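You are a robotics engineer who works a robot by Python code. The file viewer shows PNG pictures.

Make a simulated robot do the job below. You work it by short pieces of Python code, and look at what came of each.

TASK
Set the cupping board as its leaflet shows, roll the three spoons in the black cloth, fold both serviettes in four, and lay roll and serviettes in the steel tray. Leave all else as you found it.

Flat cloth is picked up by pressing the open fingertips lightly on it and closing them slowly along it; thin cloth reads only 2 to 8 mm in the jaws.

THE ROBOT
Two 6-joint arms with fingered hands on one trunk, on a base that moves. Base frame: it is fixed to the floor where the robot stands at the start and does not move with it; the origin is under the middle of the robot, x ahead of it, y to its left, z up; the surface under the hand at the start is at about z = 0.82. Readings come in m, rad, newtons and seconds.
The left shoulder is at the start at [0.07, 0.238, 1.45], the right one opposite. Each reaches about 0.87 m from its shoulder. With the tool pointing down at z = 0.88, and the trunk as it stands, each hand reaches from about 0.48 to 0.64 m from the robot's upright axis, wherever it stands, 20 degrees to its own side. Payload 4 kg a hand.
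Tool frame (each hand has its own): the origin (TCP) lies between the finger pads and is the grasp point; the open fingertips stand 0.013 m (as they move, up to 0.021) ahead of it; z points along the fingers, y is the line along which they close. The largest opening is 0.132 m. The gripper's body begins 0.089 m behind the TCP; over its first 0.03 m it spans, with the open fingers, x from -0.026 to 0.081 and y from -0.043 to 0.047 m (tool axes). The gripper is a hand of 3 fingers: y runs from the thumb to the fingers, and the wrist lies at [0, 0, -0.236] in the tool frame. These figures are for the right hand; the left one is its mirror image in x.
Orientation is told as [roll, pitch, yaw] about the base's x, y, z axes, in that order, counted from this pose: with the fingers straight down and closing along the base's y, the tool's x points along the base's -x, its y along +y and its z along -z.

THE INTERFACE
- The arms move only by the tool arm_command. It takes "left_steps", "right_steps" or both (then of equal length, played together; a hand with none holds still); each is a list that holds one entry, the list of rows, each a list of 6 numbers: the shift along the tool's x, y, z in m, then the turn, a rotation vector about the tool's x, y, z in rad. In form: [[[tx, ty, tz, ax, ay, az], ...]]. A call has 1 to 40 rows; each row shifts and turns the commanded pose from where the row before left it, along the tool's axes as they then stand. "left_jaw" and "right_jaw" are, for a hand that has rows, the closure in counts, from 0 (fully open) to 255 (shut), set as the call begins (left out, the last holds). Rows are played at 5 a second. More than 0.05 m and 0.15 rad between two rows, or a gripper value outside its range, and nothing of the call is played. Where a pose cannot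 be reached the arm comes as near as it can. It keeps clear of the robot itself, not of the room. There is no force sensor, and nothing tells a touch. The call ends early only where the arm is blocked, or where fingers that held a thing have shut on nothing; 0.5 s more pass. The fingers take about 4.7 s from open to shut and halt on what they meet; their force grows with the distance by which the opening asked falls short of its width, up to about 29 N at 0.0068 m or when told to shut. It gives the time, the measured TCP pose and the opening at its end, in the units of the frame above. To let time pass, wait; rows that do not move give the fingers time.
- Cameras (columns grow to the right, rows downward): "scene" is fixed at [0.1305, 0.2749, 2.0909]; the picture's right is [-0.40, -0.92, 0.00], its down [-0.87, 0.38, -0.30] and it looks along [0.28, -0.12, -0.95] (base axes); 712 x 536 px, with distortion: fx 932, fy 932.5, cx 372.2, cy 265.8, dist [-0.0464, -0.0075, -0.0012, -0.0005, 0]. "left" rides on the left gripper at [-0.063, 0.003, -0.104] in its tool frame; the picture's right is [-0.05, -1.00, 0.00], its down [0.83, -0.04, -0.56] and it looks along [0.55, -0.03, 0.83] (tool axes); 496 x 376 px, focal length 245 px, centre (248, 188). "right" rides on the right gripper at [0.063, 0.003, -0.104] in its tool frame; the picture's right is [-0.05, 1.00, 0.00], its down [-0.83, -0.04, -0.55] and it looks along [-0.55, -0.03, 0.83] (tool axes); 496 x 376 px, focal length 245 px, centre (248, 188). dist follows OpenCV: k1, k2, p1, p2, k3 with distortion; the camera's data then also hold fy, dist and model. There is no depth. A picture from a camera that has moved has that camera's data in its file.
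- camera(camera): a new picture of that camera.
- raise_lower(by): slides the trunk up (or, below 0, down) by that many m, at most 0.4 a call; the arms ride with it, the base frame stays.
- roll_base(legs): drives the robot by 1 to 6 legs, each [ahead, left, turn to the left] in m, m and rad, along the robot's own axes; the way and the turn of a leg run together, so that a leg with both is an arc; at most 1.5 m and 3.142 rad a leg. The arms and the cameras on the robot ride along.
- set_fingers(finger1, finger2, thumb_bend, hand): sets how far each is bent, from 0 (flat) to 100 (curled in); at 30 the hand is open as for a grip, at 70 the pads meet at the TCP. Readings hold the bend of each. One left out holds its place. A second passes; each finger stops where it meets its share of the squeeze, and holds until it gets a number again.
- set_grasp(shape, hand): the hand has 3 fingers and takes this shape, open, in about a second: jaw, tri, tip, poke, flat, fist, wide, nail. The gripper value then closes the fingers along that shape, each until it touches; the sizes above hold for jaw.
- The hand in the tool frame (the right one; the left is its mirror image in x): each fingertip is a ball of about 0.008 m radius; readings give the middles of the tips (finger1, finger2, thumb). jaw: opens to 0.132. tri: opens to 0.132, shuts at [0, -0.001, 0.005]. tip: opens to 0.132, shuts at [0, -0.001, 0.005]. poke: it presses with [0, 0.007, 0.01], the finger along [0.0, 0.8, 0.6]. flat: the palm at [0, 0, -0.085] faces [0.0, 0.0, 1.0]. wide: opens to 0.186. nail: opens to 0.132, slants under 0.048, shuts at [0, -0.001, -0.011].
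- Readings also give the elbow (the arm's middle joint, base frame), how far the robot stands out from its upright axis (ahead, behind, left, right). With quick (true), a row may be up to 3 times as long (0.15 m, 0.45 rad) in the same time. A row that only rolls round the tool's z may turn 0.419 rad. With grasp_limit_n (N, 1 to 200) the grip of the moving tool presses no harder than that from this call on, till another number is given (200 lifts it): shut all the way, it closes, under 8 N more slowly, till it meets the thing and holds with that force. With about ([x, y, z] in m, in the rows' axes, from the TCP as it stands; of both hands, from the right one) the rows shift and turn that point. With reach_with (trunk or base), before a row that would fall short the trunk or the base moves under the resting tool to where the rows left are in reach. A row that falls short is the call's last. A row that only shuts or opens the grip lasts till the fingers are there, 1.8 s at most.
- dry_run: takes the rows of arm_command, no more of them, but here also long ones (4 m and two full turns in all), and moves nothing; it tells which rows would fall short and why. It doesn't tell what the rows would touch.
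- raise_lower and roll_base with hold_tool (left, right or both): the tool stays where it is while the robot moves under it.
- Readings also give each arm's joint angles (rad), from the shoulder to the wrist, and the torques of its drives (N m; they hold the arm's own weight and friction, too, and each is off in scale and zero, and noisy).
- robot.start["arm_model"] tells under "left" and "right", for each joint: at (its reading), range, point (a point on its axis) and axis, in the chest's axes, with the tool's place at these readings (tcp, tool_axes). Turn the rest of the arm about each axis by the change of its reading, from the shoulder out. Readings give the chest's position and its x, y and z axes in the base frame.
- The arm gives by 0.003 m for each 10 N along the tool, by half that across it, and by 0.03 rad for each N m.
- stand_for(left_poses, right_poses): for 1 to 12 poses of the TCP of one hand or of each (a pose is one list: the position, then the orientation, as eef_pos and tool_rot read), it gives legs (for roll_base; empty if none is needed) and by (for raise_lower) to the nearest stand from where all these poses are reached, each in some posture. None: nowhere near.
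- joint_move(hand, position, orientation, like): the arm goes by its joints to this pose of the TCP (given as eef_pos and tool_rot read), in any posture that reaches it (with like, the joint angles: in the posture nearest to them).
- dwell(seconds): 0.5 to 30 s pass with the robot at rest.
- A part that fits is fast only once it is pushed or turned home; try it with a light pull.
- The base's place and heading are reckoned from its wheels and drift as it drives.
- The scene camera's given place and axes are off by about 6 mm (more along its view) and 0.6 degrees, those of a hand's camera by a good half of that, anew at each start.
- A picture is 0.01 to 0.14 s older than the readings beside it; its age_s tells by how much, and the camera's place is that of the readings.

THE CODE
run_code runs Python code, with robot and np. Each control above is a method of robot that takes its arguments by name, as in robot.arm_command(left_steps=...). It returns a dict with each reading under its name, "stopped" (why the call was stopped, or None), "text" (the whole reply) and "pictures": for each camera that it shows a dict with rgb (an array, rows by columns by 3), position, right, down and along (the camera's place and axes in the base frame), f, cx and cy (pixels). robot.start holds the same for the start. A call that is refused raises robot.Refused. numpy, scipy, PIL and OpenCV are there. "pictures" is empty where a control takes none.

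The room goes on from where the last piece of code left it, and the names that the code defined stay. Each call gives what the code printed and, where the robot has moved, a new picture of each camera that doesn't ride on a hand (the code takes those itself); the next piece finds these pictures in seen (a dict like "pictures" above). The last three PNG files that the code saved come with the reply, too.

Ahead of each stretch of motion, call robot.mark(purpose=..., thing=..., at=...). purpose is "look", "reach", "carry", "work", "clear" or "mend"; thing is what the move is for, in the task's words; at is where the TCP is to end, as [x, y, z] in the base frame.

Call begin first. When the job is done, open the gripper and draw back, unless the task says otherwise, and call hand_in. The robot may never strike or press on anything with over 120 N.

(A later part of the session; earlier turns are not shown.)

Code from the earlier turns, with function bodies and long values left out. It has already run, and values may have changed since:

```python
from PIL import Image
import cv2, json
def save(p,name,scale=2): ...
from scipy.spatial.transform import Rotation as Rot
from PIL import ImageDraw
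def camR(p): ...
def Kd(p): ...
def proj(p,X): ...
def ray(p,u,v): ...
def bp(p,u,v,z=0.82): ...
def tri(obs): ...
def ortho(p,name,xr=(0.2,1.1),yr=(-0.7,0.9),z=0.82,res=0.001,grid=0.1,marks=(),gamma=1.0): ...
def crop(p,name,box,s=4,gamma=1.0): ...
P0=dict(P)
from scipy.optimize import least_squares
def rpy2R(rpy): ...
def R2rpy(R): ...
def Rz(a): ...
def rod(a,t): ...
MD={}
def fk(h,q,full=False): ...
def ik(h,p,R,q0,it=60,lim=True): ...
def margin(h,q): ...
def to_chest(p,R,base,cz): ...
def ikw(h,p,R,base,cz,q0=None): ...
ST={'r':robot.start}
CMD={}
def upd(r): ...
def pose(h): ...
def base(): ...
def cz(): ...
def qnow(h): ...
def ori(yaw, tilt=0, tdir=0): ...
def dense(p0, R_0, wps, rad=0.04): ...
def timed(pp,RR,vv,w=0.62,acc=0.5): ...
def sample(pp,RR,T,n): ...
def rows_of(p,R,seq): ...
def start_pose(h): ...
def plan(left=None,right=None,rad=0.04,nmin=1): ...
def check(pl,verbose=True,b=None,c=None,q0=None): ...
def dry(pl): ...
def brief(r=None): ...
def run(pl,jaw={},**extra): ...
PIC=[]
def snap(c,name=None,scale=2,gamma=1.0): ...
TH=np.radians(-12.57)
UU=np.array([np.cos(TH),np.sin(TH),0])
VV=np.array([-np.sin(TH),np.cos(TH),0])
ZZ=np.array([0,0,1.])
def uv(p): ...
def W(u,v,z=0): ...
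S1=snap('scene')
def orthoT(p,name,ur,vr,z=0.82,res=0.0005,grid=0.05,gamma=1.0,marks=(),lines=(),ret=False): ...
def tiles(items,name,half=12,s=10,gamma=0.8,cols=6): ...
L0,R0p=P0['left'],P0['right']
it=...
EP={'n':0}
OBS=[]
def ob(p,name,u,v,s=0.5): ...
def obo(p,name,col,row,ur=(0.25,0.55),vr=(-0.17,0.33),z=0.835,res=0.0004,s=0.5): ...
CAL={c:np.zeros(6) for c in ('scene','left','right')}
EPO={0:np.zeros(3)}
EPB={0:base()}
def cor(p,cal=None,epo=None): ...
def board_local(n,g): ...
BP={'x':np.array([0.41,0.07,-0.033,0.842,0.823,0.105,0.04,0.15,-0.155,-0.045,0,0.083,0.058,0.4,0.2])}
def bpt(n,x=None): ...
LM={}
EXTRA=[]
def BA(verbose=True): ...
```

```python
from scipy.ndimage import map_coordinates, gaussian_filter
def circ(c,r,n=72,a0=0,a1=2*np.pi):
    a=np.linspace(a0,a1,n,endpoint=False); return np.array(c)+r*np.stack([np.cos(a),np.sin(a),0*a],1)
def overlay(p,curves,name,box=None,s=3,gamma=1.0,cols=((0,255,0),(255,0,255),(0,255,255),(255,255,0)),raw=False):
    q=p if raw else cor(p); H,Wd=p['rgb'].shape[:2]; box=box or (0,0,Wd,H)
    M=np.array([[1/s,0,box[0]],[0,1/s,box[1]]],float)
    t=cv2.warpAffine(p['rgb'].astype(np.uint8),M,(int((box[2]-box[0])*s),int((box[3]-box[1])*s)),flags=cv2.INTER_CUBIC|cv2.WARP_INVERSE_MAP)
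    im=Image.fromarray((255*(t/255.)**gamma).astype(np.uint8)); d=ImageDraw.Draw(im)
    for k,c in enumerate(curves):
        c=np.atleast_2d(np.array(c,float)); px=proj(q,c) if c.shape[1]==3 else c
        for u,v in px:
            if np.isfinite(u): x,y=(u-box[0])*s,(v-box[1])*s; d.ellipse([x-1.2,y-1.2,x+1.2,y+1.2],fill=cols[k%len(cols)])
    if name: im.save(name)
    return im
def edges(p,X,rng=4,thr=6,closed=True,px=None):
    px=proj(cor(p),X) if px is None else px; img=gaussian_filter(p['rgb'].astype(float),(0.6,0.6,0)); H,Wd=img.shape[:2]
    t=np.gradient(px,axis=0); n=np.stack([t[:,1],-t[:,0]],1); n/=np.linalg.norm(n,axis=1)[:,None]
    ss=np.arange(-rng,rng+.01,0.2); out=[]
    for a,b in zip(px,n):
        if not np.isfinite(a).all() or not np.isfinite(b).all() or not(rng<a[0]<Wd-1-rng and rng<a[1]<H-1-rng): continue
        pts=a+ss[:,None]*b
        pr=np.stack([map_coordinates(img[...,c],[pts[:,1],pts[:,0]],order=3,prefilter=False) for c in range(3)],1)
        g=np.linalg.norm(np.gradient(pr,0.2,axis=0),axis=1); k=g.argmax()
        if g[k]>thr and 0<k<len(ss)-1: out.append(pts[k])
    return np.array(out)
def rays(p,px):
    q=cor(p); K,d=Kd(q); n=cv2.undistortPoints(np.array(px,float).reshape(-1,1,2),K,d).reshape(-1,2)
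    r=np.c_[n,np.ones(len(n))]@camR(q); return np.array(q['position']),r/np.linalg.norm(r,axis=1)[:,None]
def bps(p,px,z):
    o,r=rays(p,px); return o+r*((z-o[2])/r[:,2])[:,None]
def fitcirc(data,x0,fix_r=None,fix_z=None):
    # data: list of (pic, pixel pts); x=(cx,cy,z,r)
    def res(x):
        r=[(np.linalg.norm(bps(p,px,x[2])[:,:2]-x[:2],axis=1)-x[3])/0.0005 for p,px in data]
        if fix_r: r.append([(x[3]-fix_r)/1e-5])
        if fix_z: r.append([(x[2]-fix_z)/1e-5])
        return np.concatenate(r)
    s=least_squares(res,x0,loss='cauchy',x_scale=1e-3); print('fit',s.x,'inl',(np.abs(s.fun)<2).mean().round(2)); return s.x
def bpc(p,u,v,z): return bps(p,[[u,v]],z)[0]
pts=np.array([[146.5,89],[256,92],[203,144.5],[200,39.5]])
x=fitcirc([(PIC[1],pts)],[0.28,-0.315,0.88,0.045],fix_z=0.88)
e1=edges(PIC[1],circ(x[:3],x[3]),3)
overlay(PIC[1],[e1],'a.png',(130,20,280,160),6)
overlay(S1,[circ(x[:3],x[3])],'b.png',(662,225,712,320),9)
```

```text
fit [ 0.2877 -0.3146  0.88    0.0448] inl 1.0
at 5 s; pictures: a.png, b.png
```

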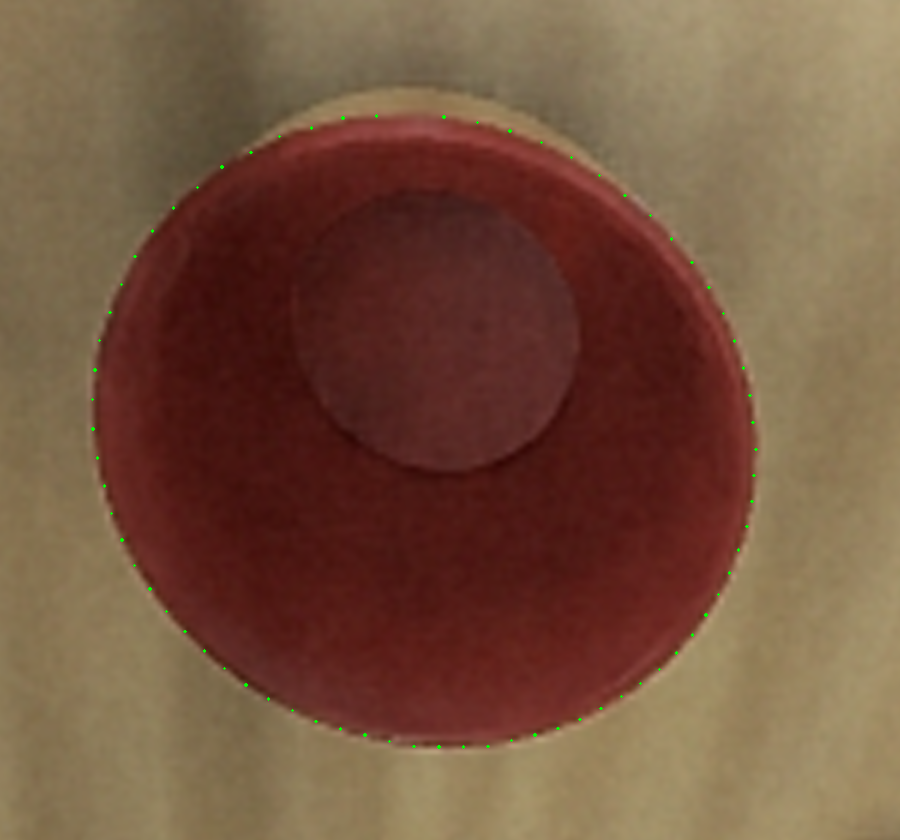

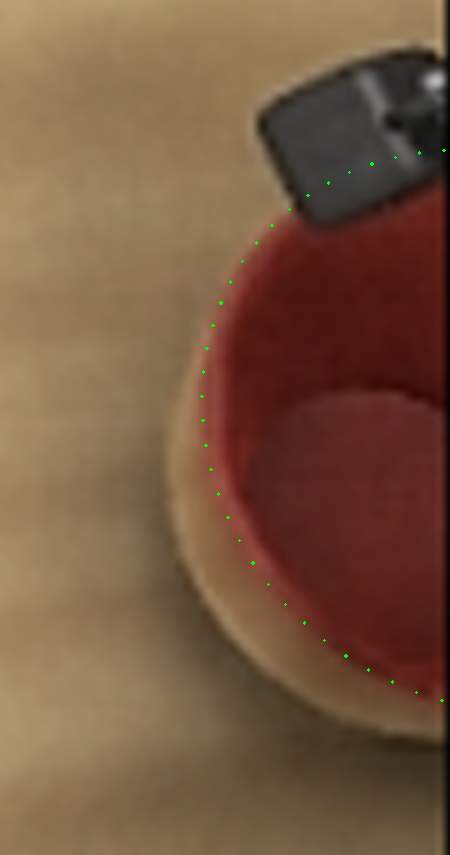

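```python
_snap=snap
def snap(c,name=None,scale=2,gamma=1.0):
    p=_snap(c,name,scale,gamma); p['ep']=EP['n']
    if c!='scene': p['tcp']=pose(c); p['tips']=np.array(ST['r'][c+'_fingertips'])
    return p
TIPS=[]
def grip(h,jaw,n=1,lim=None):
    kw={h+'_steps':[[[0.]*6]*n],h+'_jaw':int(jaw)}
    if lim: kw['grasp_limit_n']=lim
    r=upd(robot.arm_command(**kw)); TIPS.append((h,r[h+'_shape'],jaw,r[h+'_opening'],r[h+'_bend'],r[h+'_fingertips']))
    print(' grip',h,'t',r['clock'],'open',r[h+'_opening'],'bend',r[h+'_bend'],'tips',r[h+'_fingertips'],r['stopped']); return r
BYAW=np.degrees(TH+BP['x'][2])-90
Rb=ori(BYAW); c=np.array([0.2877,-0.3146,0])
pl=plan(right=[(c+[0,0,0.93],Rb,0.15),(c+[0,0,0.866],Rb,0.08)],rad=0.03)
o=check(pl); r=dry(pl)
print(ikw('right',bpt('C3')+[0,0,0.04],Rb,base(),cz(),o['right'][1]),ikw('right',bpt('C3')+[0,0,0.08],Rb,base(),cz(),o['right'][1]))
if 'short' not in r['text']:
    robot.mark(purpose='reach',thing='red bowl',at=list(c+[0,0,0.866]))
    run(pl)
    a=snap('right','r.png')
```

```text
right rows 8 err 0.0000 margins [0.73 0.6  0.24 2.52 0.22 2.59] min elbow z 1.148 jump 0.15 q [-0.4   0.31  0.    1.9   0.29 -1.49  0.35]
every row is in reach
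right fingertips at the last pose, as now bent (base frame): [[0.361, -0.321, 0.862], [0.355, -0.344, 0.862], [0.214, -0.296, 0.863]]
(array([ 0.0941, -0.3949,  0.    ,  1.4268, -0.3931, -1.5345,  0.3028]), np.float64(2.1414668800025813e-05)) (array([ 0.0843, -0.4014,  0.    ,  1.5548, -0.4411, -1.6432,  0.2544]), np.float64(0.0262705716178807))
  right at [ 0.2868 -0.3143  0.8671] err mm [-0.9  0.3  1.1] deg 0.21 open 0.132 bend [30.0, 30.0, 30.0] cz 1.4493
pic right 6
at 7 s; pictures: scene, r.png
```

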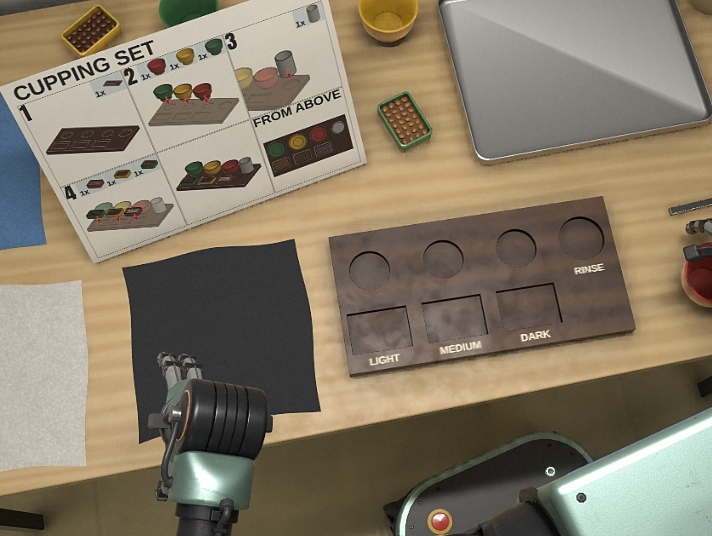

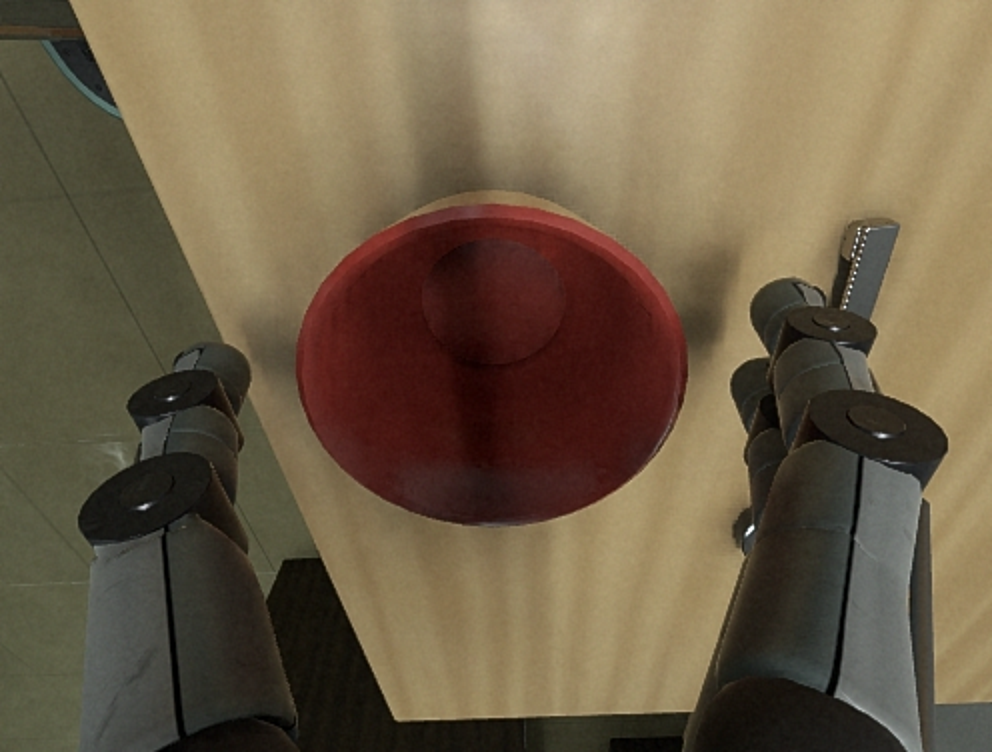

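```python
robot.mark(purpose='reach',thing='red bowl',at=list(c+[0,0,0.866]))
grip('right',255,2,lim=10)
b=snap('right','r.png')
x=fitcirc([(PIC[1],e1),(a,edges(a,circ([0.2877,-0.3146,0.88],0.045),6))],[0.2877,-0.3146,0.88,0.045])
x2=fitcirc([(b,edges(b,circ(x[:3],x[3]),5))],x,fix_r=x[3])
print(pose('right')[0])
for px in [(264,260),(279,260),(311,260),(320,260),(272,375),(293,375),(339,375),(354,375)]:
    o_,r_=rays(L0,[px]); r_=r_[0]; print(px,[ (o_+r_*(xx-o_[0])/r_[0])[1:].round(3) for xx in (0,-0.05,-0.1,-0.15)])
```

```text
grip right t 10.5 open 0.0766 bend [47.0, 47.0, 47.0] tips [[0.011, 0.0458, 0.0052], [-0.0118, 0.0454, 0.0055], [0.0004, -0.0474, 0.0044]] None
pic right 7
fit [ 0.2876 -0.3137  0.8819  0.0445] inl 0.98
fit [ 0.2876 -0.3146  0.8816  0.0445] inl 0.88
[ 0.2868 -0.3144  0.8669]
(264, 260) [array([0.119, 0.609]), array([0.113, 0.567]), array([0.106, 0.525]), array([0.1  , 0.483])]
(279, 260) [array([0.07 , 0.607]), array([0.06 , 0.564]), array([0.049, 0.522]), array([0.039, 0.48 ])]
(311, 260) [array([-0.036,  0.602]), array([-0.055,  0.559]), array([-0.074,  0.516]), array([-0.093,  0.474])]
(320, 260) [array([-0.067,  0.601]), array([-0.088,  0.558]), array([-0.109,  0.515]), array([-0.13 ,  0.472])]
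(272, 375) [array([0.118, 0.924]), array([0.111, 0.907]), array([0.105, 0.889]), array([0.098, 0.872])]
(293, 375) [array([0.071, 0.923]), array([0.061, 0.906]), array([0.051, 0.888]), array([0.041, 0.871])]
(339, 375) [array([-0.031,  0.921]), array([-0.05 ,  0.903]), array([-0.068,  0.886]), array([-0.086,  0.868])]
(354, 375) [array([-0.065,  0.92 ]), array([-0.086,  0.902]), array([-0.107,  0.885]), array([-0.128,  0.867])]
at 11 s; pictures: scene, r.png
```

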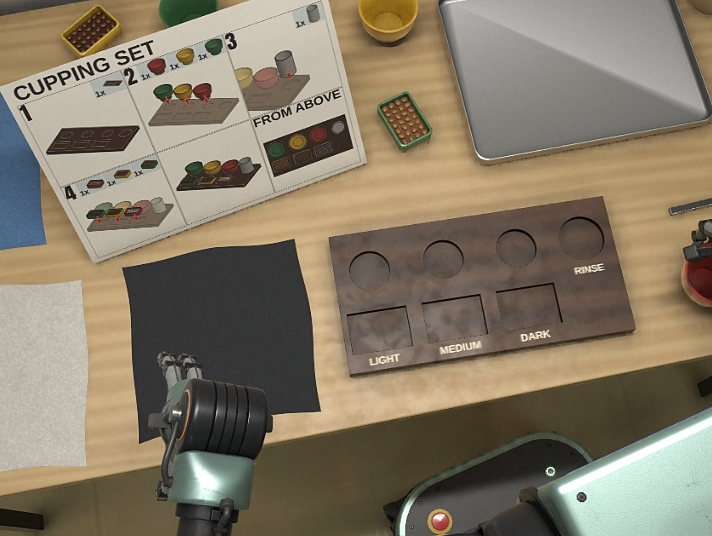

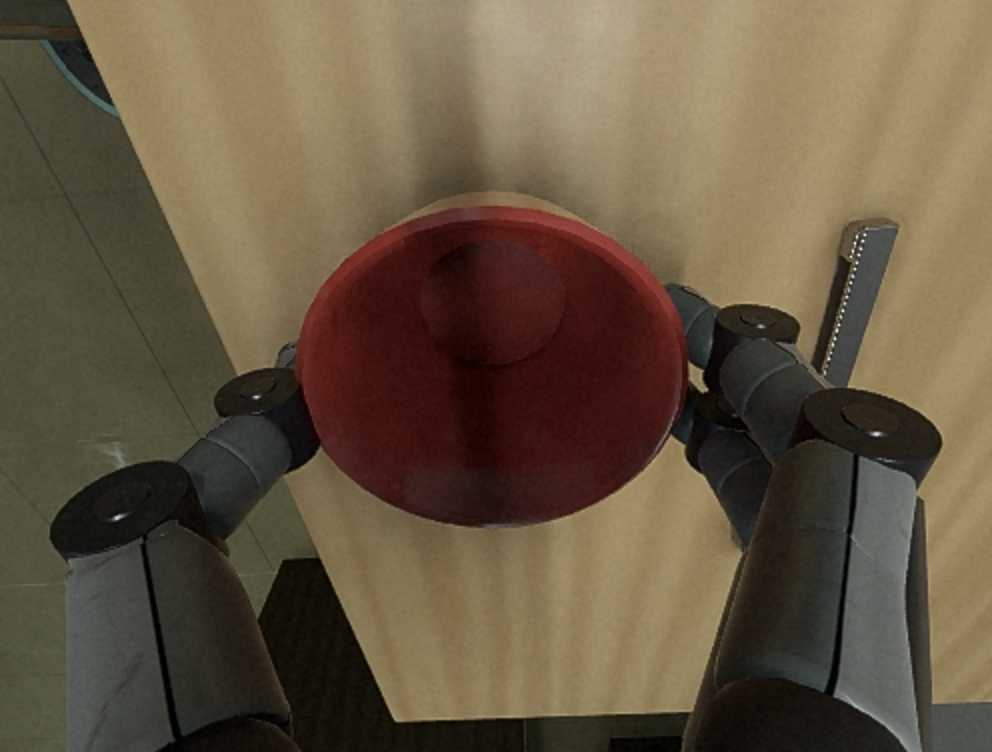

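```python
def Rx(a): c,s=np.cos(a),np.sin(a); return np.array([[1,0,0],[0,c,-s],[0,s,c]])
def Ry(a): c,s=np.cos(a),np.sin(a); return np.array([[c,0,s],[0,1,0],[-s,0,c]])
Z0={h:fk(h,np.zeros(7),True) for h in MD}
for h in MD: print(Z0[h][0],Z0[h][1].round(2).tolist(),Z0[h][3].round(2).tolist())
def aik(h,p,R,b,c):
    pc,Rc=to_chest(p,R,b,c); P_=Z0[h][2]; A=Z0[h][3]; s=1 if h=='left' else -1
    w=pc-Rc[:,2]*np.linalg.norm(Z0[h][0]-P_[4])-P_[1]
    e=P_[2]-P_[1]; f=P_[4]-P_[2]; le=np.hypot(e[0],e[2]); lf=np.hypot(f[0],f[2])
    cs=(w@w-le*le-lf*lf)/(2*le*lf)
    if abs(cs)>1: return None
    q4=np.arccos(cs)+np.arctan2(e[0],-e[2])-np.arctan2(f[0],-f[2])
    a=e+Ry(-q4)@f; sn=s*w[1]/-a[2]
    if abs(sn)>1: return None
    q2=np.arcsin(sn); a2=Rx(s*q2)@a
    q1=np.arctan2(w[0],-w[2])-np.arctan2(a2[0],-a2[2])
    M=(Ry(-q1)@Rx(s*q2)@Ry(-q4)).T@Rc@Z0[h][1].T
    q6=-np.arccos(np.clip(M[2,2],-1,1)); al=np.arctan2(M[1,2],M[0,2]); ga=np.arctan2(M[2,1],-M[2,0])
    return np.array([q1,q2,0,q4,al*np.sign(A[3][2]),q6,ga*np.sign(A[5][2])])
print(aik('right',*pose('right'),base(),cz()),qnow('right')); print(aik('left',*pose('left'),base(),cz()),qnow('left'))
def score(h,p,R,b,c):
    q=aik(h,p,R,b,c)
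    if q is None: return -1
    m=margin(h,q); return min(m.min(),q[3]-0.45,1.35-q[1],-q[5]-0.15)
def stand(u,v,deg): p=W(u,v); return (p[0],p[1],TH+np.radians(deg))
def oriT(yaw=-90,tilt=0,tdir=0): return ori(yaw+np.degrees(TH),tilt,tdir+np.degrees(TH))
CZ=np.array([1.25,1.3,1.35,1.4,1.449,1.49])
def search(tg,us,vs,ds,top=12,same=False):
    out=[]
    for u in us:
        for v in vs:
            for d in ds:
                b=stand(u,v,d); M=np.array([[min(score(h,p+dz*ZZ,R,b,c) for dz in dzs) for c in CZ] for h,p,R,dzs in tg])
                if same: out.append((M.min(0).max().round(2),round(u,3),round(v,3),d,CZ[M.min(0).argmax()]))
                else: out.append((M.max(1).min().round(2),round(u,3),round(v,3),d,CZ[M.argmax(1)],M.max(1).round(2)))
    out.sort(key=lambda o:-o[0])
    for o in out[:top]: print(o)
    return out
S1c=cor(S1)
yb=bpc(S1,388.3,12,0.8817); gb=bpc(S1,188.5,3,0.8817); print(uv(yb),uv(gb),yb,gb)
for nm,px,z in (('gtray',(404.5,119.5),0.845),('ytray',(91,29),0.845)): print(nm,uv(bpc(S1,*px,z)))
print('leaflet TL',[ (z,bpc(S1,0,86,z).round(3)) for z in (1.0,1.02,1.04,1.06)])
G=0.866*ZZ; Hh=0.877*ZZ
def xy(p): return np.array([p[0],p[1],0.])
tC3=('right',xy(bpt('C3'))+Hh,Rb,(0,0.04)); tC2r=('right',xy(bpt('C2'))+Hh,Rb,(0,0.06)); tC1l=('left',xy(bpt('C1'))+Hh,Rb,(0,0.06))
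tYr=('right',xy(yb)+G,Rb,(0,0.06)); tGl=('left',xy(gb)+G,Rb,(0,0.06,0.2))
print('--'); _=search([tC3,tYr,tC2r],np.arange(0.1,0.21,0.03),np.arange(0,0.45,0.04),range(-30,61,10),6)
print('--'); _=search([tGl,tC1l],np.arange(0.1,0.21,0.03),np.arange(-0.1,0.55,0.04),range(-70,11,10),6)
```

```text
[ 0.0685  0.2377 -0.8717] [[-0.0, 1.0, 0.0], [1.0, 0.0, -0.0], [-0.0, 0.0, -1.0]] [[0.0, -1.0, 0.0], [1.0, 0.0, 0.0], [0.0, -1.0, 0.0], [-0.0, 0.0, 1.0], [0.0, -1.0, 0.0], [-0.0, 0.0, 1.0]]
[ 0.0687 -0.2376 -0.8718] [[-0.0, 1.0, 0.0], [1.0, 0.0, -0.0], [-0.0, 0.0, -1.0]] [[0.0, -1.0, 0.0], [-1.0, 0.0, -0.0], [-0.0, -1.0, 0.0], [0.0, -0.0, -1.0], [0.0, -1.0, 0.0], [0.0, -0.0, -1.0]]
[-0.4028  0.3168  0.      1.9042  0.2953 -1.49    0.3475] [-0.415  0.325  0.     1.915  0.3   -1.484  0.356]
[-0.429   0.8866  0.      2.2635  0.372  -1.5465  0.0816] [-0.433  0.883  0.     2.274  0.367 -1.55   0.082]
[0.8338 0.1191] [0.9059 0.4108] [ 0.8397 -0.0652  0.8817] [0.9736 0.2038 0.8817]
gtray [0.6727 0.126 ]
ytray [0.9144 0.5676]
leaflet TL [(1.0, array([0.873, 0.482, 1.   ])), (1.02, array([0.859, 0.478, 1.02 ])), (1.04, array([0.845, 0.475, 1.04 ])), (1.06, array([0.832, 0.471, 1.06 ]))]
--
(np.float64(0.38), np.float64(0.1), np.float64(0.0), 60, array([1.49, 1.4 , 1.49]), array([0.38, 0.41, 0.39]))
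(np.float64(0.34), np.float64(0.1), np.float64(0.08), 50, array([1.49, 1.4 , 1.49]), array([0.34, 0.4 , 0.41]))
(np.float64(0.34), np.float64(0.13), np.float64(0.2), 30, array([1.49, 1.4 , 1.49]), array([0.37, 0.34, 0.37]))
(np.float64(0.34), np.float64(0.16), np.float64(0.28), 20, array([1.49, 1.4 , 1.49]), array([0.34, 0.34, 0.34]))
(np.float64(0.32), np.float64(0.19), np.float64(0.32), 10, array([1.49, 1.4 , 1.49]), array([0.42, 0.32, 0.35]))
(np.float64(0.32), np.float64(0.19), np.float64(0.36), 10, array([1.49, 1.4 , 1.49]), array([0.35, 0.32, 0.35]))
--
(np.float64(0.18), np.float64(0.16), np.float64(0.18), -40, array([1.4 , 1.49]), array([0.18, 0.29]))
(np.float64(0.17), np.float64(0.19), np.float64(0.14), -30, array([1.4 , 1.49]), array([0.17, 0.17]))
(np.float64(0.16), np.float64(0.13), np.float64(0.3), -50, array([1.4 , 1.49]), array([0.16, 0.19]))
(np.float64(0.16), np.float64(0.19), np.float64(0.06), -30, array([1.35, 1.49]), array([0.16, 0.26]))
(np.float64(0.14), np.float64(0.19), np.float64(0.18), -40, array([1.449, 1.49 ]), array([0.14, 0.16]))
(np.float64(0.13), np.float64(0.1), np.float64(0.42), -60, array([1.35, 1.49]), array([0.13, 0.28]))
at 11 s; pictures: none, as the robot has not moved
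```

```python
tg=[tC3,tYr,tC2r]
res_=[]
for u in np.arange(0.08,0.2,0.02):
    for v in np.arange(0.05,0.42,0.03):
        for d in range(0,51,5):
            b=stand(u,v,d); res_.append((round(float(min(score(h,p+dz*ZZ,R,b,1.449) for h,p,R,dzs in tg for dz in dzs)),2),round(float(u),2),round(float(v),2),d))
res_.sort(reverse=True); print(res_[:25])
for s_ in ((0.16,0.26,20),(0.14,0.2,30),(0.18,0.32,10)):
    b=stand(*s_); print(s_,[aik(h,p+dzs[-1]*ZZ,R,b,1.449) for h,p,R,dzs in tg])
```

```text
[(0.22, 0.14, 0.17, 35), (0.22, 0.12, 0.11, 45), (0.21, 0.14, 0.14, 40), (0.21, 0.12, 0.08, 50), (0.21, 0.12, 0.05, 50), (0.2, 0.16, 0.23, 25), (0.2, 0.16, 0.2, 30), (0.2, 0.14, 0.11, 45), (0.19, 0.18, 0.26, 20), (0.19, 0.16, 0.17, 35), (0.19, 0.14, 0.08, 50), (0.18, 0.18, 0.23, 25), (0.18, 0.14, 0.23, 30), (0.17, 0.16, 0.26, 25), (0.17, 0.12, 0.17, 40), (0.17, 0.1, 0.11, 50), (0.16, 0.18, 0.2, 30), (0.16, 0.12, 0.14, 45), (0.15, 0.18, 0.29, 20), (0.15, 0.16, 0.14, 40), (0.15, 0.14, 0.2, 35), (0.15, 0.12, 0.11, 50), (0.14, 0.14, 0.17, 40), (0.14, 0.12, 0.14, 40), (0.14, 0.12, 0.08, 45)]
(0.16, 0.26, 20) [array([-0.8349,  0.6969,  0.    ,  2.2372,  0.4651, -1.3049,  0.8038]), array([ 0.6216,  0.2306,  0.    ,  0.8622,  0.1881, -1.5004,  0.2305]), array([-0.6261, -0.0189,  0.    ,  2.2933, -0.0144, -1.6694,  0.3678])]
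(0.14, 0.2, 30) [array([-0.8644,  0.6094,  0.    ,  2.2678,  0.3951, -1.3282,  0.9426]), array([ 0.5558,  0.3427,  0.    ,  0.9243,  0.291 , -1.5123,  0.3506]), array([-0.6155, -0.0679,  0.    ,  2.2874, -0.0544, -1.6728,  0.5101])]
(0.18, 0.32, 10) [array([-0.7639,  0.7695,  0.    ,  2.1818,  0.5505, -1.3004,  0.6326]), array([ 0.7121,  0.1288,  0.    ,  0.7334,  0.0985, -1.4527,  0.1095]), array([-0.6007,  0.0776,  0.    ,  2.2796,  0.0651, -1.6798,  0.2566])]
at 11 s; pictures: none, as the robot has not moved
```

```python
def leg_to(b1,b0=None):
    b0=base() if b0 is None else b0; d=Rz(-b0[2])[:2,:2]@(np.array(b1[:2])-b0[:2]); t=b1[2]-b0[2]
    if abs(t)>1e-6: d=np.linalg.solve(np.array([[np.sin(t),np.cos(t)-1],[1-np.cos(t),np.sin(t)]])/t,d)
    return [float(d[0]),float(d[1]),float(t)]
def w2o(p,R=None):
    e=EPO[EP['n']]; b=np.r_[EPB[EP['n']][:2],0]; Q=Rz(-e[2]); po=Q@(np.array(p,float)-b-np.r_[e[:2],0])+b
    return po if R is None else (po,Q@R)
def o2w(p,R=None):
    e=EPO[EP['n']]; b=np.r_[EPB[EP['n']][:2],0]; Q=Rz(e[2]); pw=Q@(np.array(p,float)-b)+b+np.r_[e[:2],0]
    return pw if R is None else (pw,Q@R)
def basew():
    b=base(); p=o2w([b[0],b[1],0]); return np.array([p[0],p[1],b[2]+EPO[EP['n']][2]])
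def drive(*stands,**kw):
    b0=basew(); legs=[]
    for s_ in stands: legs.append(leg_to(s_,b0)); b0=np.array(s_)
    r=upd(robot.roll_base(legs=legs,**kw)); CMD.clear()
    bw=basew(); n=EP['n']+1; EPB[n]=base(); EPO[n]=bw-base(); EP['n']=n
    print('legs',np.round(legs,3),'stopped',r['stopped'],'now',uv(bw),'deg %.1f'%np.degrees(bw[2]-TH),'ep',n,'t',r['clock']); return r
def wplan(left=None,right=None,**k):
    def cv(ws): return None if ws is None else [(w2o(w[0]),None if w[1] is None else w2o(w[0],w[1])[1],*w[2:]) for w in ws]
    return plan(cv(left),cv(right),**k)
def wpose(h,cmd=True): return o2w(*(start_pose(h) if cmd else pose(h)))
def go(left=None,right=None,jaw={},rad=0.04,nmin=1,force=False,**extra):
    pl=wplan(left,right,rad=rad,nmin=nmin); o=check(pl,verbose=False)
    kw={h+'_steps':[rows_of(*start_pose(h),pl[h])[:40]] for h in pl}
    r=robot.dry_run(**kw)
    if ('short' in r['text'] or max(v[0] for v in o.values())>0.003) and not force:
        check(pl); print(r['text']); raise RuntimeError('not in reach')
    return run(pl,jaw,**extra)
RED_IN=np.array([0.2876,-0.3146,0.8817])
robot.mark(purpose='carry',thing='red bowl',at=list(xy(bpt('C3'))+Hh))
go(right=[(c+[0,0,0.93],None,0.12)])
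a=snap('right'); 
drive(stand(0.16,0.24,25)); brief()
a2=snap('right','r.png'); a3=snap('left','l.png')
```

```text
right at [ 0.2864 -0.3145  0.9313] err mm [-1.3  0.1  1.3] deg 0.18 open 0.0763 bend [47.0, 47.0, 47.0] cz 1.4492
pic right 8
legs [[0.231 0.176 0.22 ]] stopped None now [0.1659 0.2451] deg 24.9 ep 1 t 14.2
t 14.2 stopped None base [0.2153, 0.2031, 0.215] cz 1.4492 out [0.44, 0.26, 0.57, 0.44]
  left [0.4749, 0.6911, 1.0299] [0.112, 0.403, -1.766] open 0.132 bend [30.0, 30.0, 30.0] q [-0.433, 0.885, 0.0, 2.272, 0.367, -1.546, 0.084]
  right [0.562, -0.0421, 0.9308] [-0.002, 0.0, -1.602] open 0.0763 bend [47.0, 47.0, 47.0] q [-0.436, 0.44, 0.0, 2.119, 0.4, -1.637, 0.473]
pic right 9
pic left 10
at 14 s; pictures: scene, r.png, l.png
```

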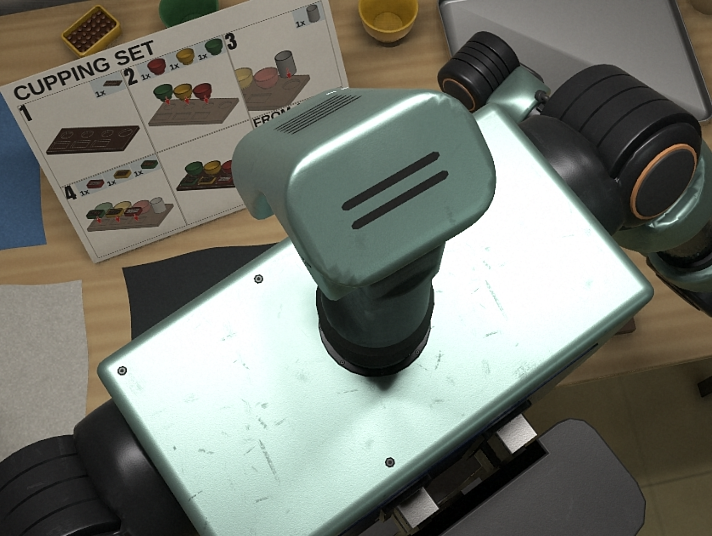

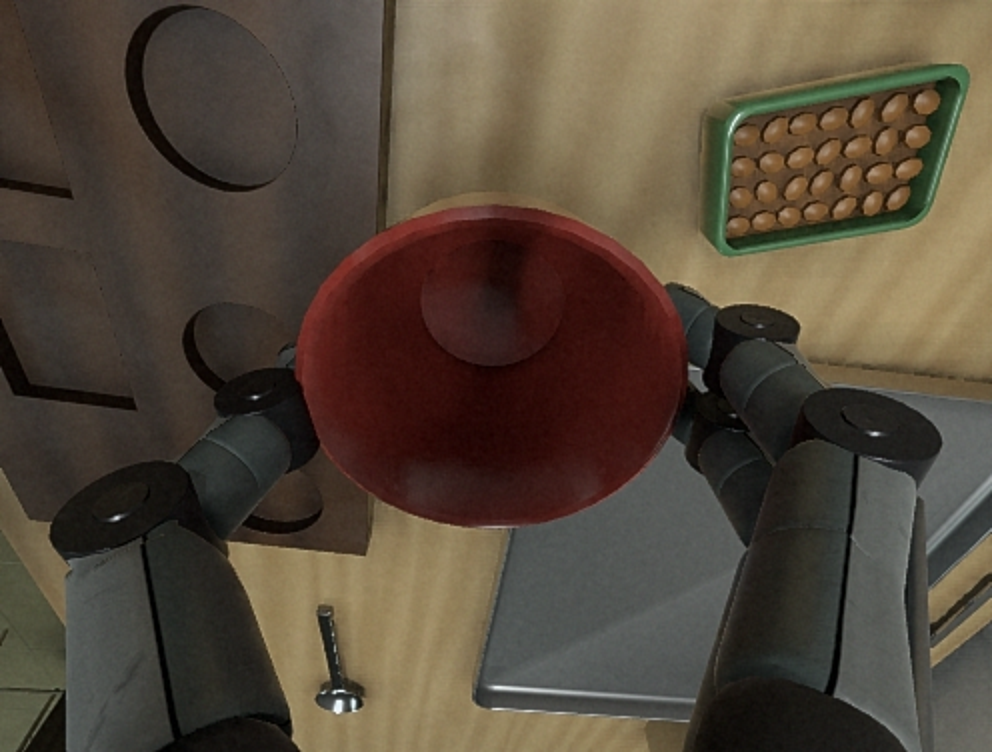

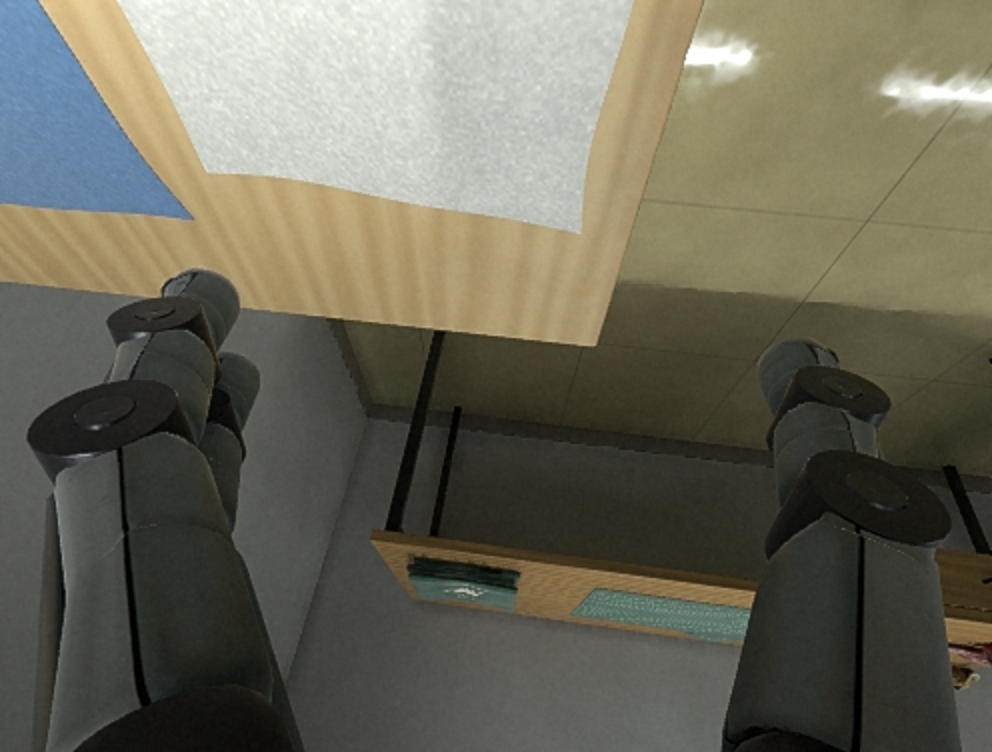

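```python
def pr(p,n):
    X=bpt(n) if n[0] in 'CRB' else LM[n]; return proj(cor(p),X)[0]
it=[(a2,*pr(a2,n),n) for n in ('BFR','R3FR','R3NR','R2FR','sp1','R3FL')]
it+=[(a3,103,86.5,'wFL'),(a3,290.5,116.5,'wNL'),(a3,97,109.5,'bNL'),(a3,298.5,173,'tNL'),(PIC[0],180,207,'wFL'),(PIC[0],286,212.5,'wNL'),(PIC[0],302,234.5,'tNL'),(PIC[1],141,247,'tNR'),(PIC[6],197.5,360,'tNR'),(PIC[6],435,112,'sp1')]
tiles(it,'t.png')
def bcurves():
    out=[np.vstack([circ(bpt('C%d'%i),0.029 if i<4 else 0.0325,48) for i in (1,2,3,4)])]
    for n in ('R1','R2','R3','B'):
        cs=[bpt(n+k) for k in ('FL','FR','NR','NL','FL')]; out[0]=np.vstack([out[0]]+[np.linspace(cs[i],cs[i+1],12 if n!='B' else 40) for i in range(4)])
    return out
overlay(a2,bcurves(),'a.png',(0,0,250,300),4,0.6)
```

```text
at 14 s; pictures: t.png, a.png
```

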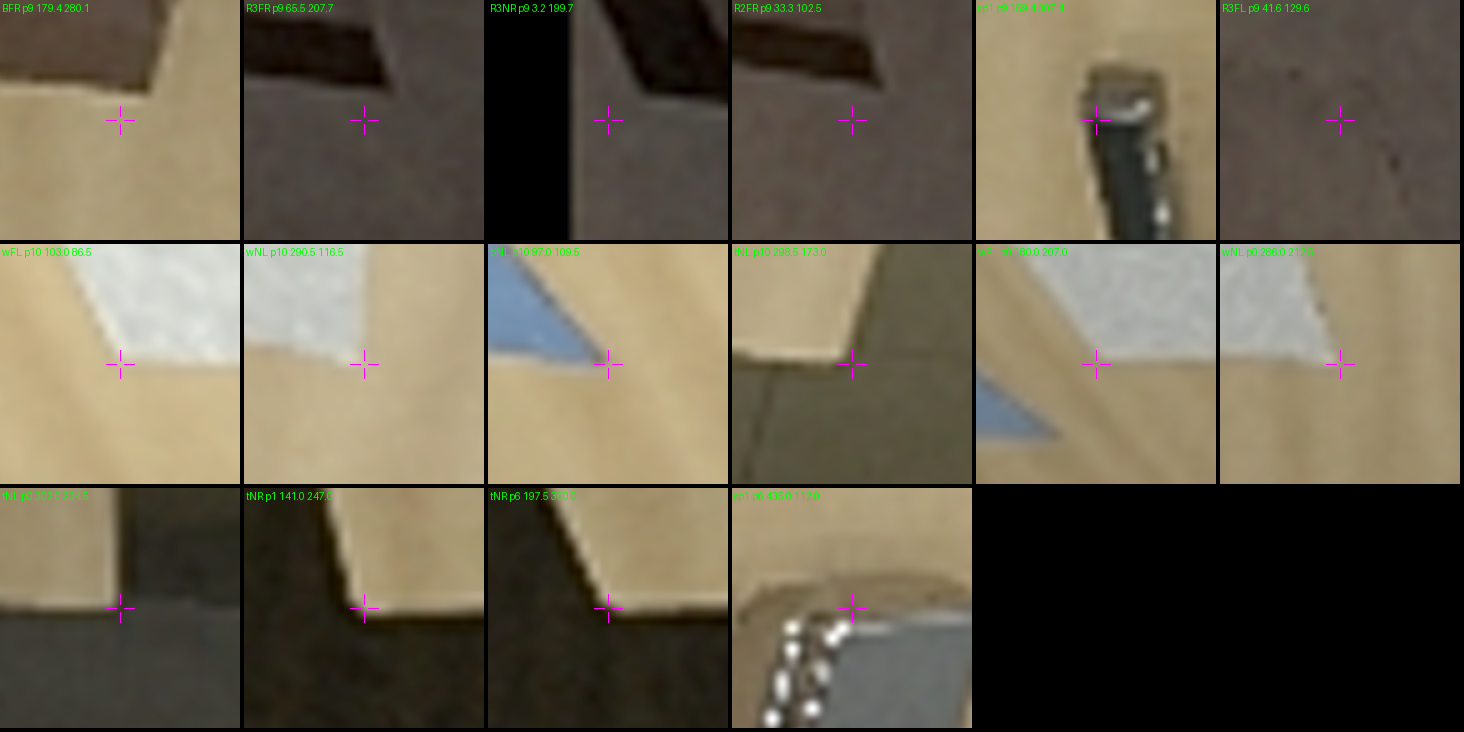

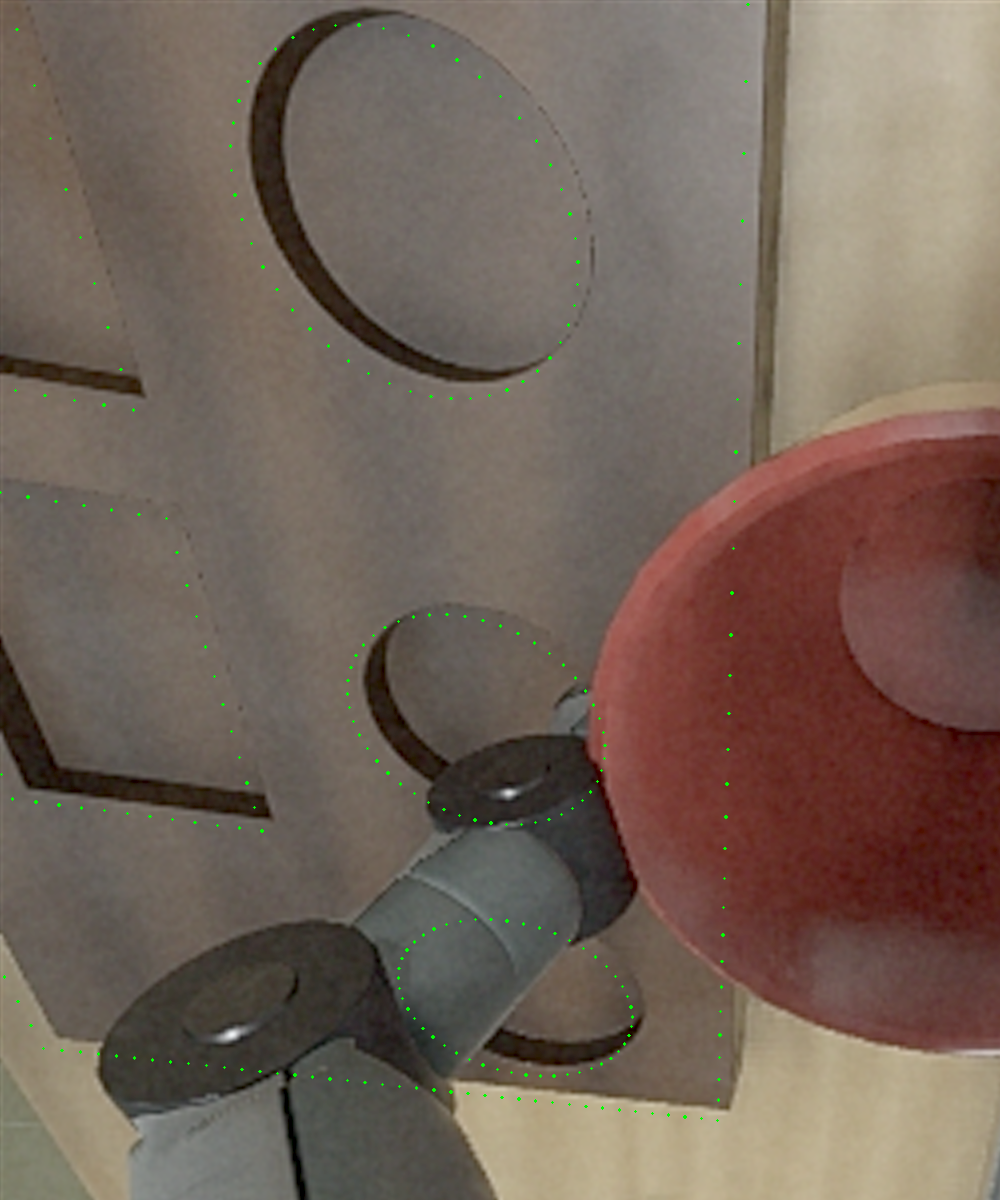

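```python
def obc(p,n,pts,s=0.5):
    z=BP['x'][3]; x=fitcirc([(p,np.array(pts,float))],np.r_[bpt(n),0.029],fix_z=z); q=proj(cor(p),x[:3])[0]; ob(p,n,*q,s)
obc(a2,'C2',np.array([(250,135),(372,8),(594,250),(480,381),(540,110),(262,75),(560,350)])/4)
for p,u,v,n in [(a2,182.3,277.4,'BFR'),(a2,68.3,204.9,'R3FR'),(a2,6.9,196.9,'R3NR'),(a2,36.4,99.4,'R2FR'),(a2,162.4,306.3,'sp1'),
 (a3,103,86.1,'wFL'),(a3,290.3,116.8,'wNL'),(a3,96.8,109.6,'bNL'),(a3,297.6,172.7,'tNL'),(PIC[0],180,206.6,'wFL'),(PIC[0],285.8,212.7,'wNL'),(PIC[0],176.6,214.6,'bNL'),(PIC[0],301.7,234.5,'tNL'),(PIC[1],140.1,247.6,'tNR'),(PIC[6],197.7,360.6,'tNR')]: ob(p,n,u,v)
ob(PIC[6],'sp1',439,113.3,1.5)
BA()
def inhand_circle(p,x0tool,r):
    pt,Rt=o2w(*p['tcp']) if p['ep']==EP['n'] else p['tcp']
    X=circ(pt+Rt@np.array(x0tool),r); e=edges(p,X,5); x=fitcirc([(p,e)],np.r_[pt+Rt@np.array(x0tool),r],fix_r=r); return Rt.T@(x[:3]-pt)
x=fitcirc([(PIC[1],e1),(PIC[6],edges(PIC[6],circ([0.2877,-0.3146,0.8817],0.0445),4))],[0.2877,-0.3146,0.88,0.045]); BOWL_R=x[3]
off=inhand_circle(a2,[0,0,-0.015],BOWL_R); print('in hand',off, ST['r']['right_fingertips'])
for n in ('C1','C2','C3','C4','R1','R2','R3'): print(n,bpt(n),uv(bpt(n)))
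```

```text
fit [0.4692 0.017  0.8428 0.0285] inl 1.0
rms 0.44
scene [-0.  -1.6  2.1 -2.4 -4.   0.6] sd [3.7 3.9 1.5 3.  2.7 1.1]
left [-1.2 -3.1 -0.2 -3.1  4.4 -0.5] sd [0.9 1.6 1.4 2.1 2.1 1.7]
right [ 1.1 -3.9 -4.2  1.9  0.1  2.8] sd [0.8 1.3 1.8 2.4 1.8 1.7]
board [ 0.4077  0.0718 -0.0318  0.8403  0.8195  0.1053  0.0421  0.1505 -0.1554 -0.045  -0.      0.0831  0.0583  0.4004  0.2   ] sd [0.0005 0.0004 0.0012 0.0023 0.0024]
{1: array([-0.0023, -0.0022, -0.0021])}
big [(6, 'sp1', array([-1.2, -0.9]))]
fit [ 0.2873 -0.3139  0.8796  0.0447] inl 0.98
fit [ 0.5596 -0.0448  0.9435  0.0447] inl 0.9
in hand [ 0.0002  0.0003 -0.0127] [[0.011, 0.0458, 0.0052], [-0.0118, 0.0454, 0.0055], [0.0004, -0.0474, 0.0044]]
C1 [0.4918 0.1167 0.8403] [0.4546 0.2209]
C2 [0.4656 0.0147 0.8403] [0.4512 0.1157]
C3 [ 0.4394 -0.0873  0.8403] [0.4479 0.0105]
C4 [ 0.4157 -0.1797  0.8403] [ 0.4449 -0.0849]
R1 [0.4074 0.1383 0.8403] [0.3675 0.2236]
R2 [0.3812 0.0363 0.8403] [0.3642 0.1184]
R3 [ 0.3551 -0.0656  0.8403] [0.3609 0.0132]
at 14 s; pictures: none, as the robot has not moved
```

```python
C3=xy(bpt('C3'))
go(right=[(C3+[0.012,0.004,0.925],Rb,0.15),(C3+[0,0,0.897],Rb,0.08)],rad=0.03)
print(wpose('right',False)[0]-C3)
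a=snap('right')
overlay(a,bcurves()+[circ(wpose('right',False)[0]+[0,0,0.0127],0.0447)],'a.png',None,3,0.6)
```

```text
right at [ 0.441  -0.0856  0.8971] err mm [-1.4 -1.   0.1] deg 0.32 open 0.0763 bend [47.0, 47.0, 47.0] cz 1.4493
[-0.0014 -0.001   0.8971]
pic right 11
at 16 s; pictures: scene, a.png
```

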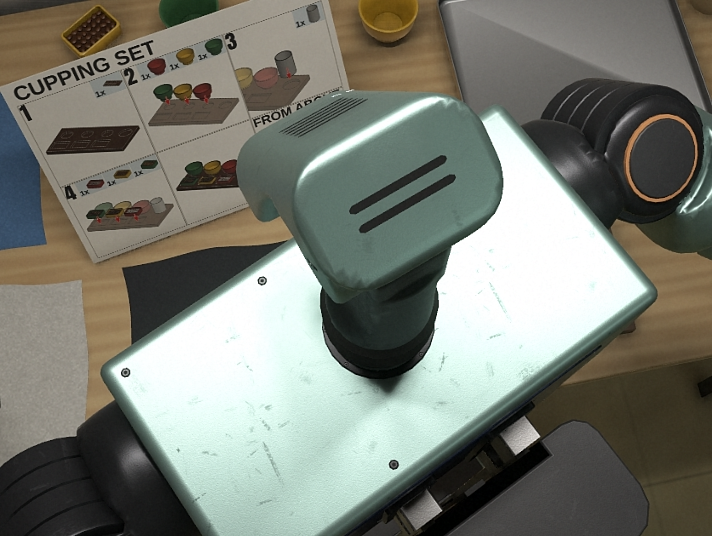

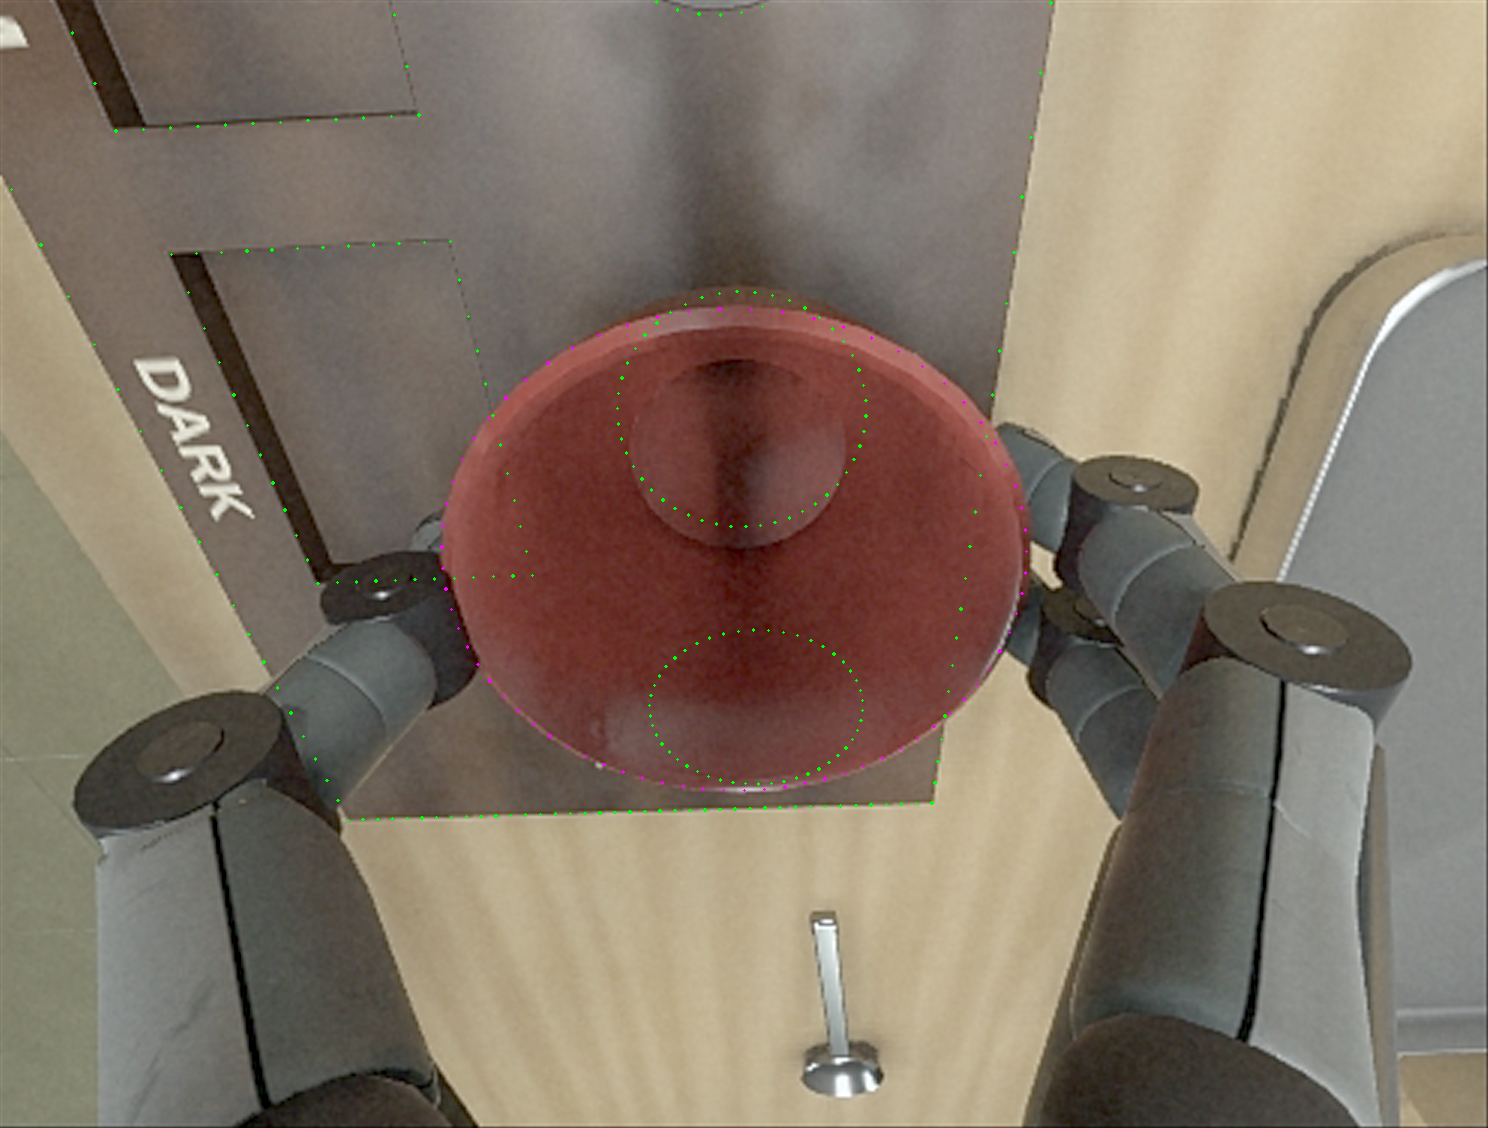

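```python
for n,u,v in [('R2NR',115/3,129/3),('R2FR',418/3,113.5/3),('R3NL',171/3,254/3),('R3FL',450/3,239.5/3),('BFR',933/3,803/3),('BNR',347/3,820/3)]: ob(a,n,u,v)
go(right=[(C3+[0.0012,0.0008,0.8765],Rb,0.03)])
print(wpose('right',False)[0]-C3)
b=snap('right'); print(inhand_circle(b,[0,0,-0.013],BOWL_R))
overlay(b,bcurves()+[circ(C3+[0,0,0.89],0.0447)],'a.png',None,2,0.6)
```

```text
right at [ 0.4421 -0.0842  0.8782] err mm [-1.5 -0.4  1.7] deg 0.34 open 0.0759 bend [47.0, 48.0, 47.0] cz 1.4494
[-0.0003  0.0004  0.8782]
pic right 12
fit [ 0.4396 -0.0867  0.8919  0.0447] inl 0.88
[ 0.0003  0.0004 -0.0137]
at 17 s; pictures: scene, a.png
```

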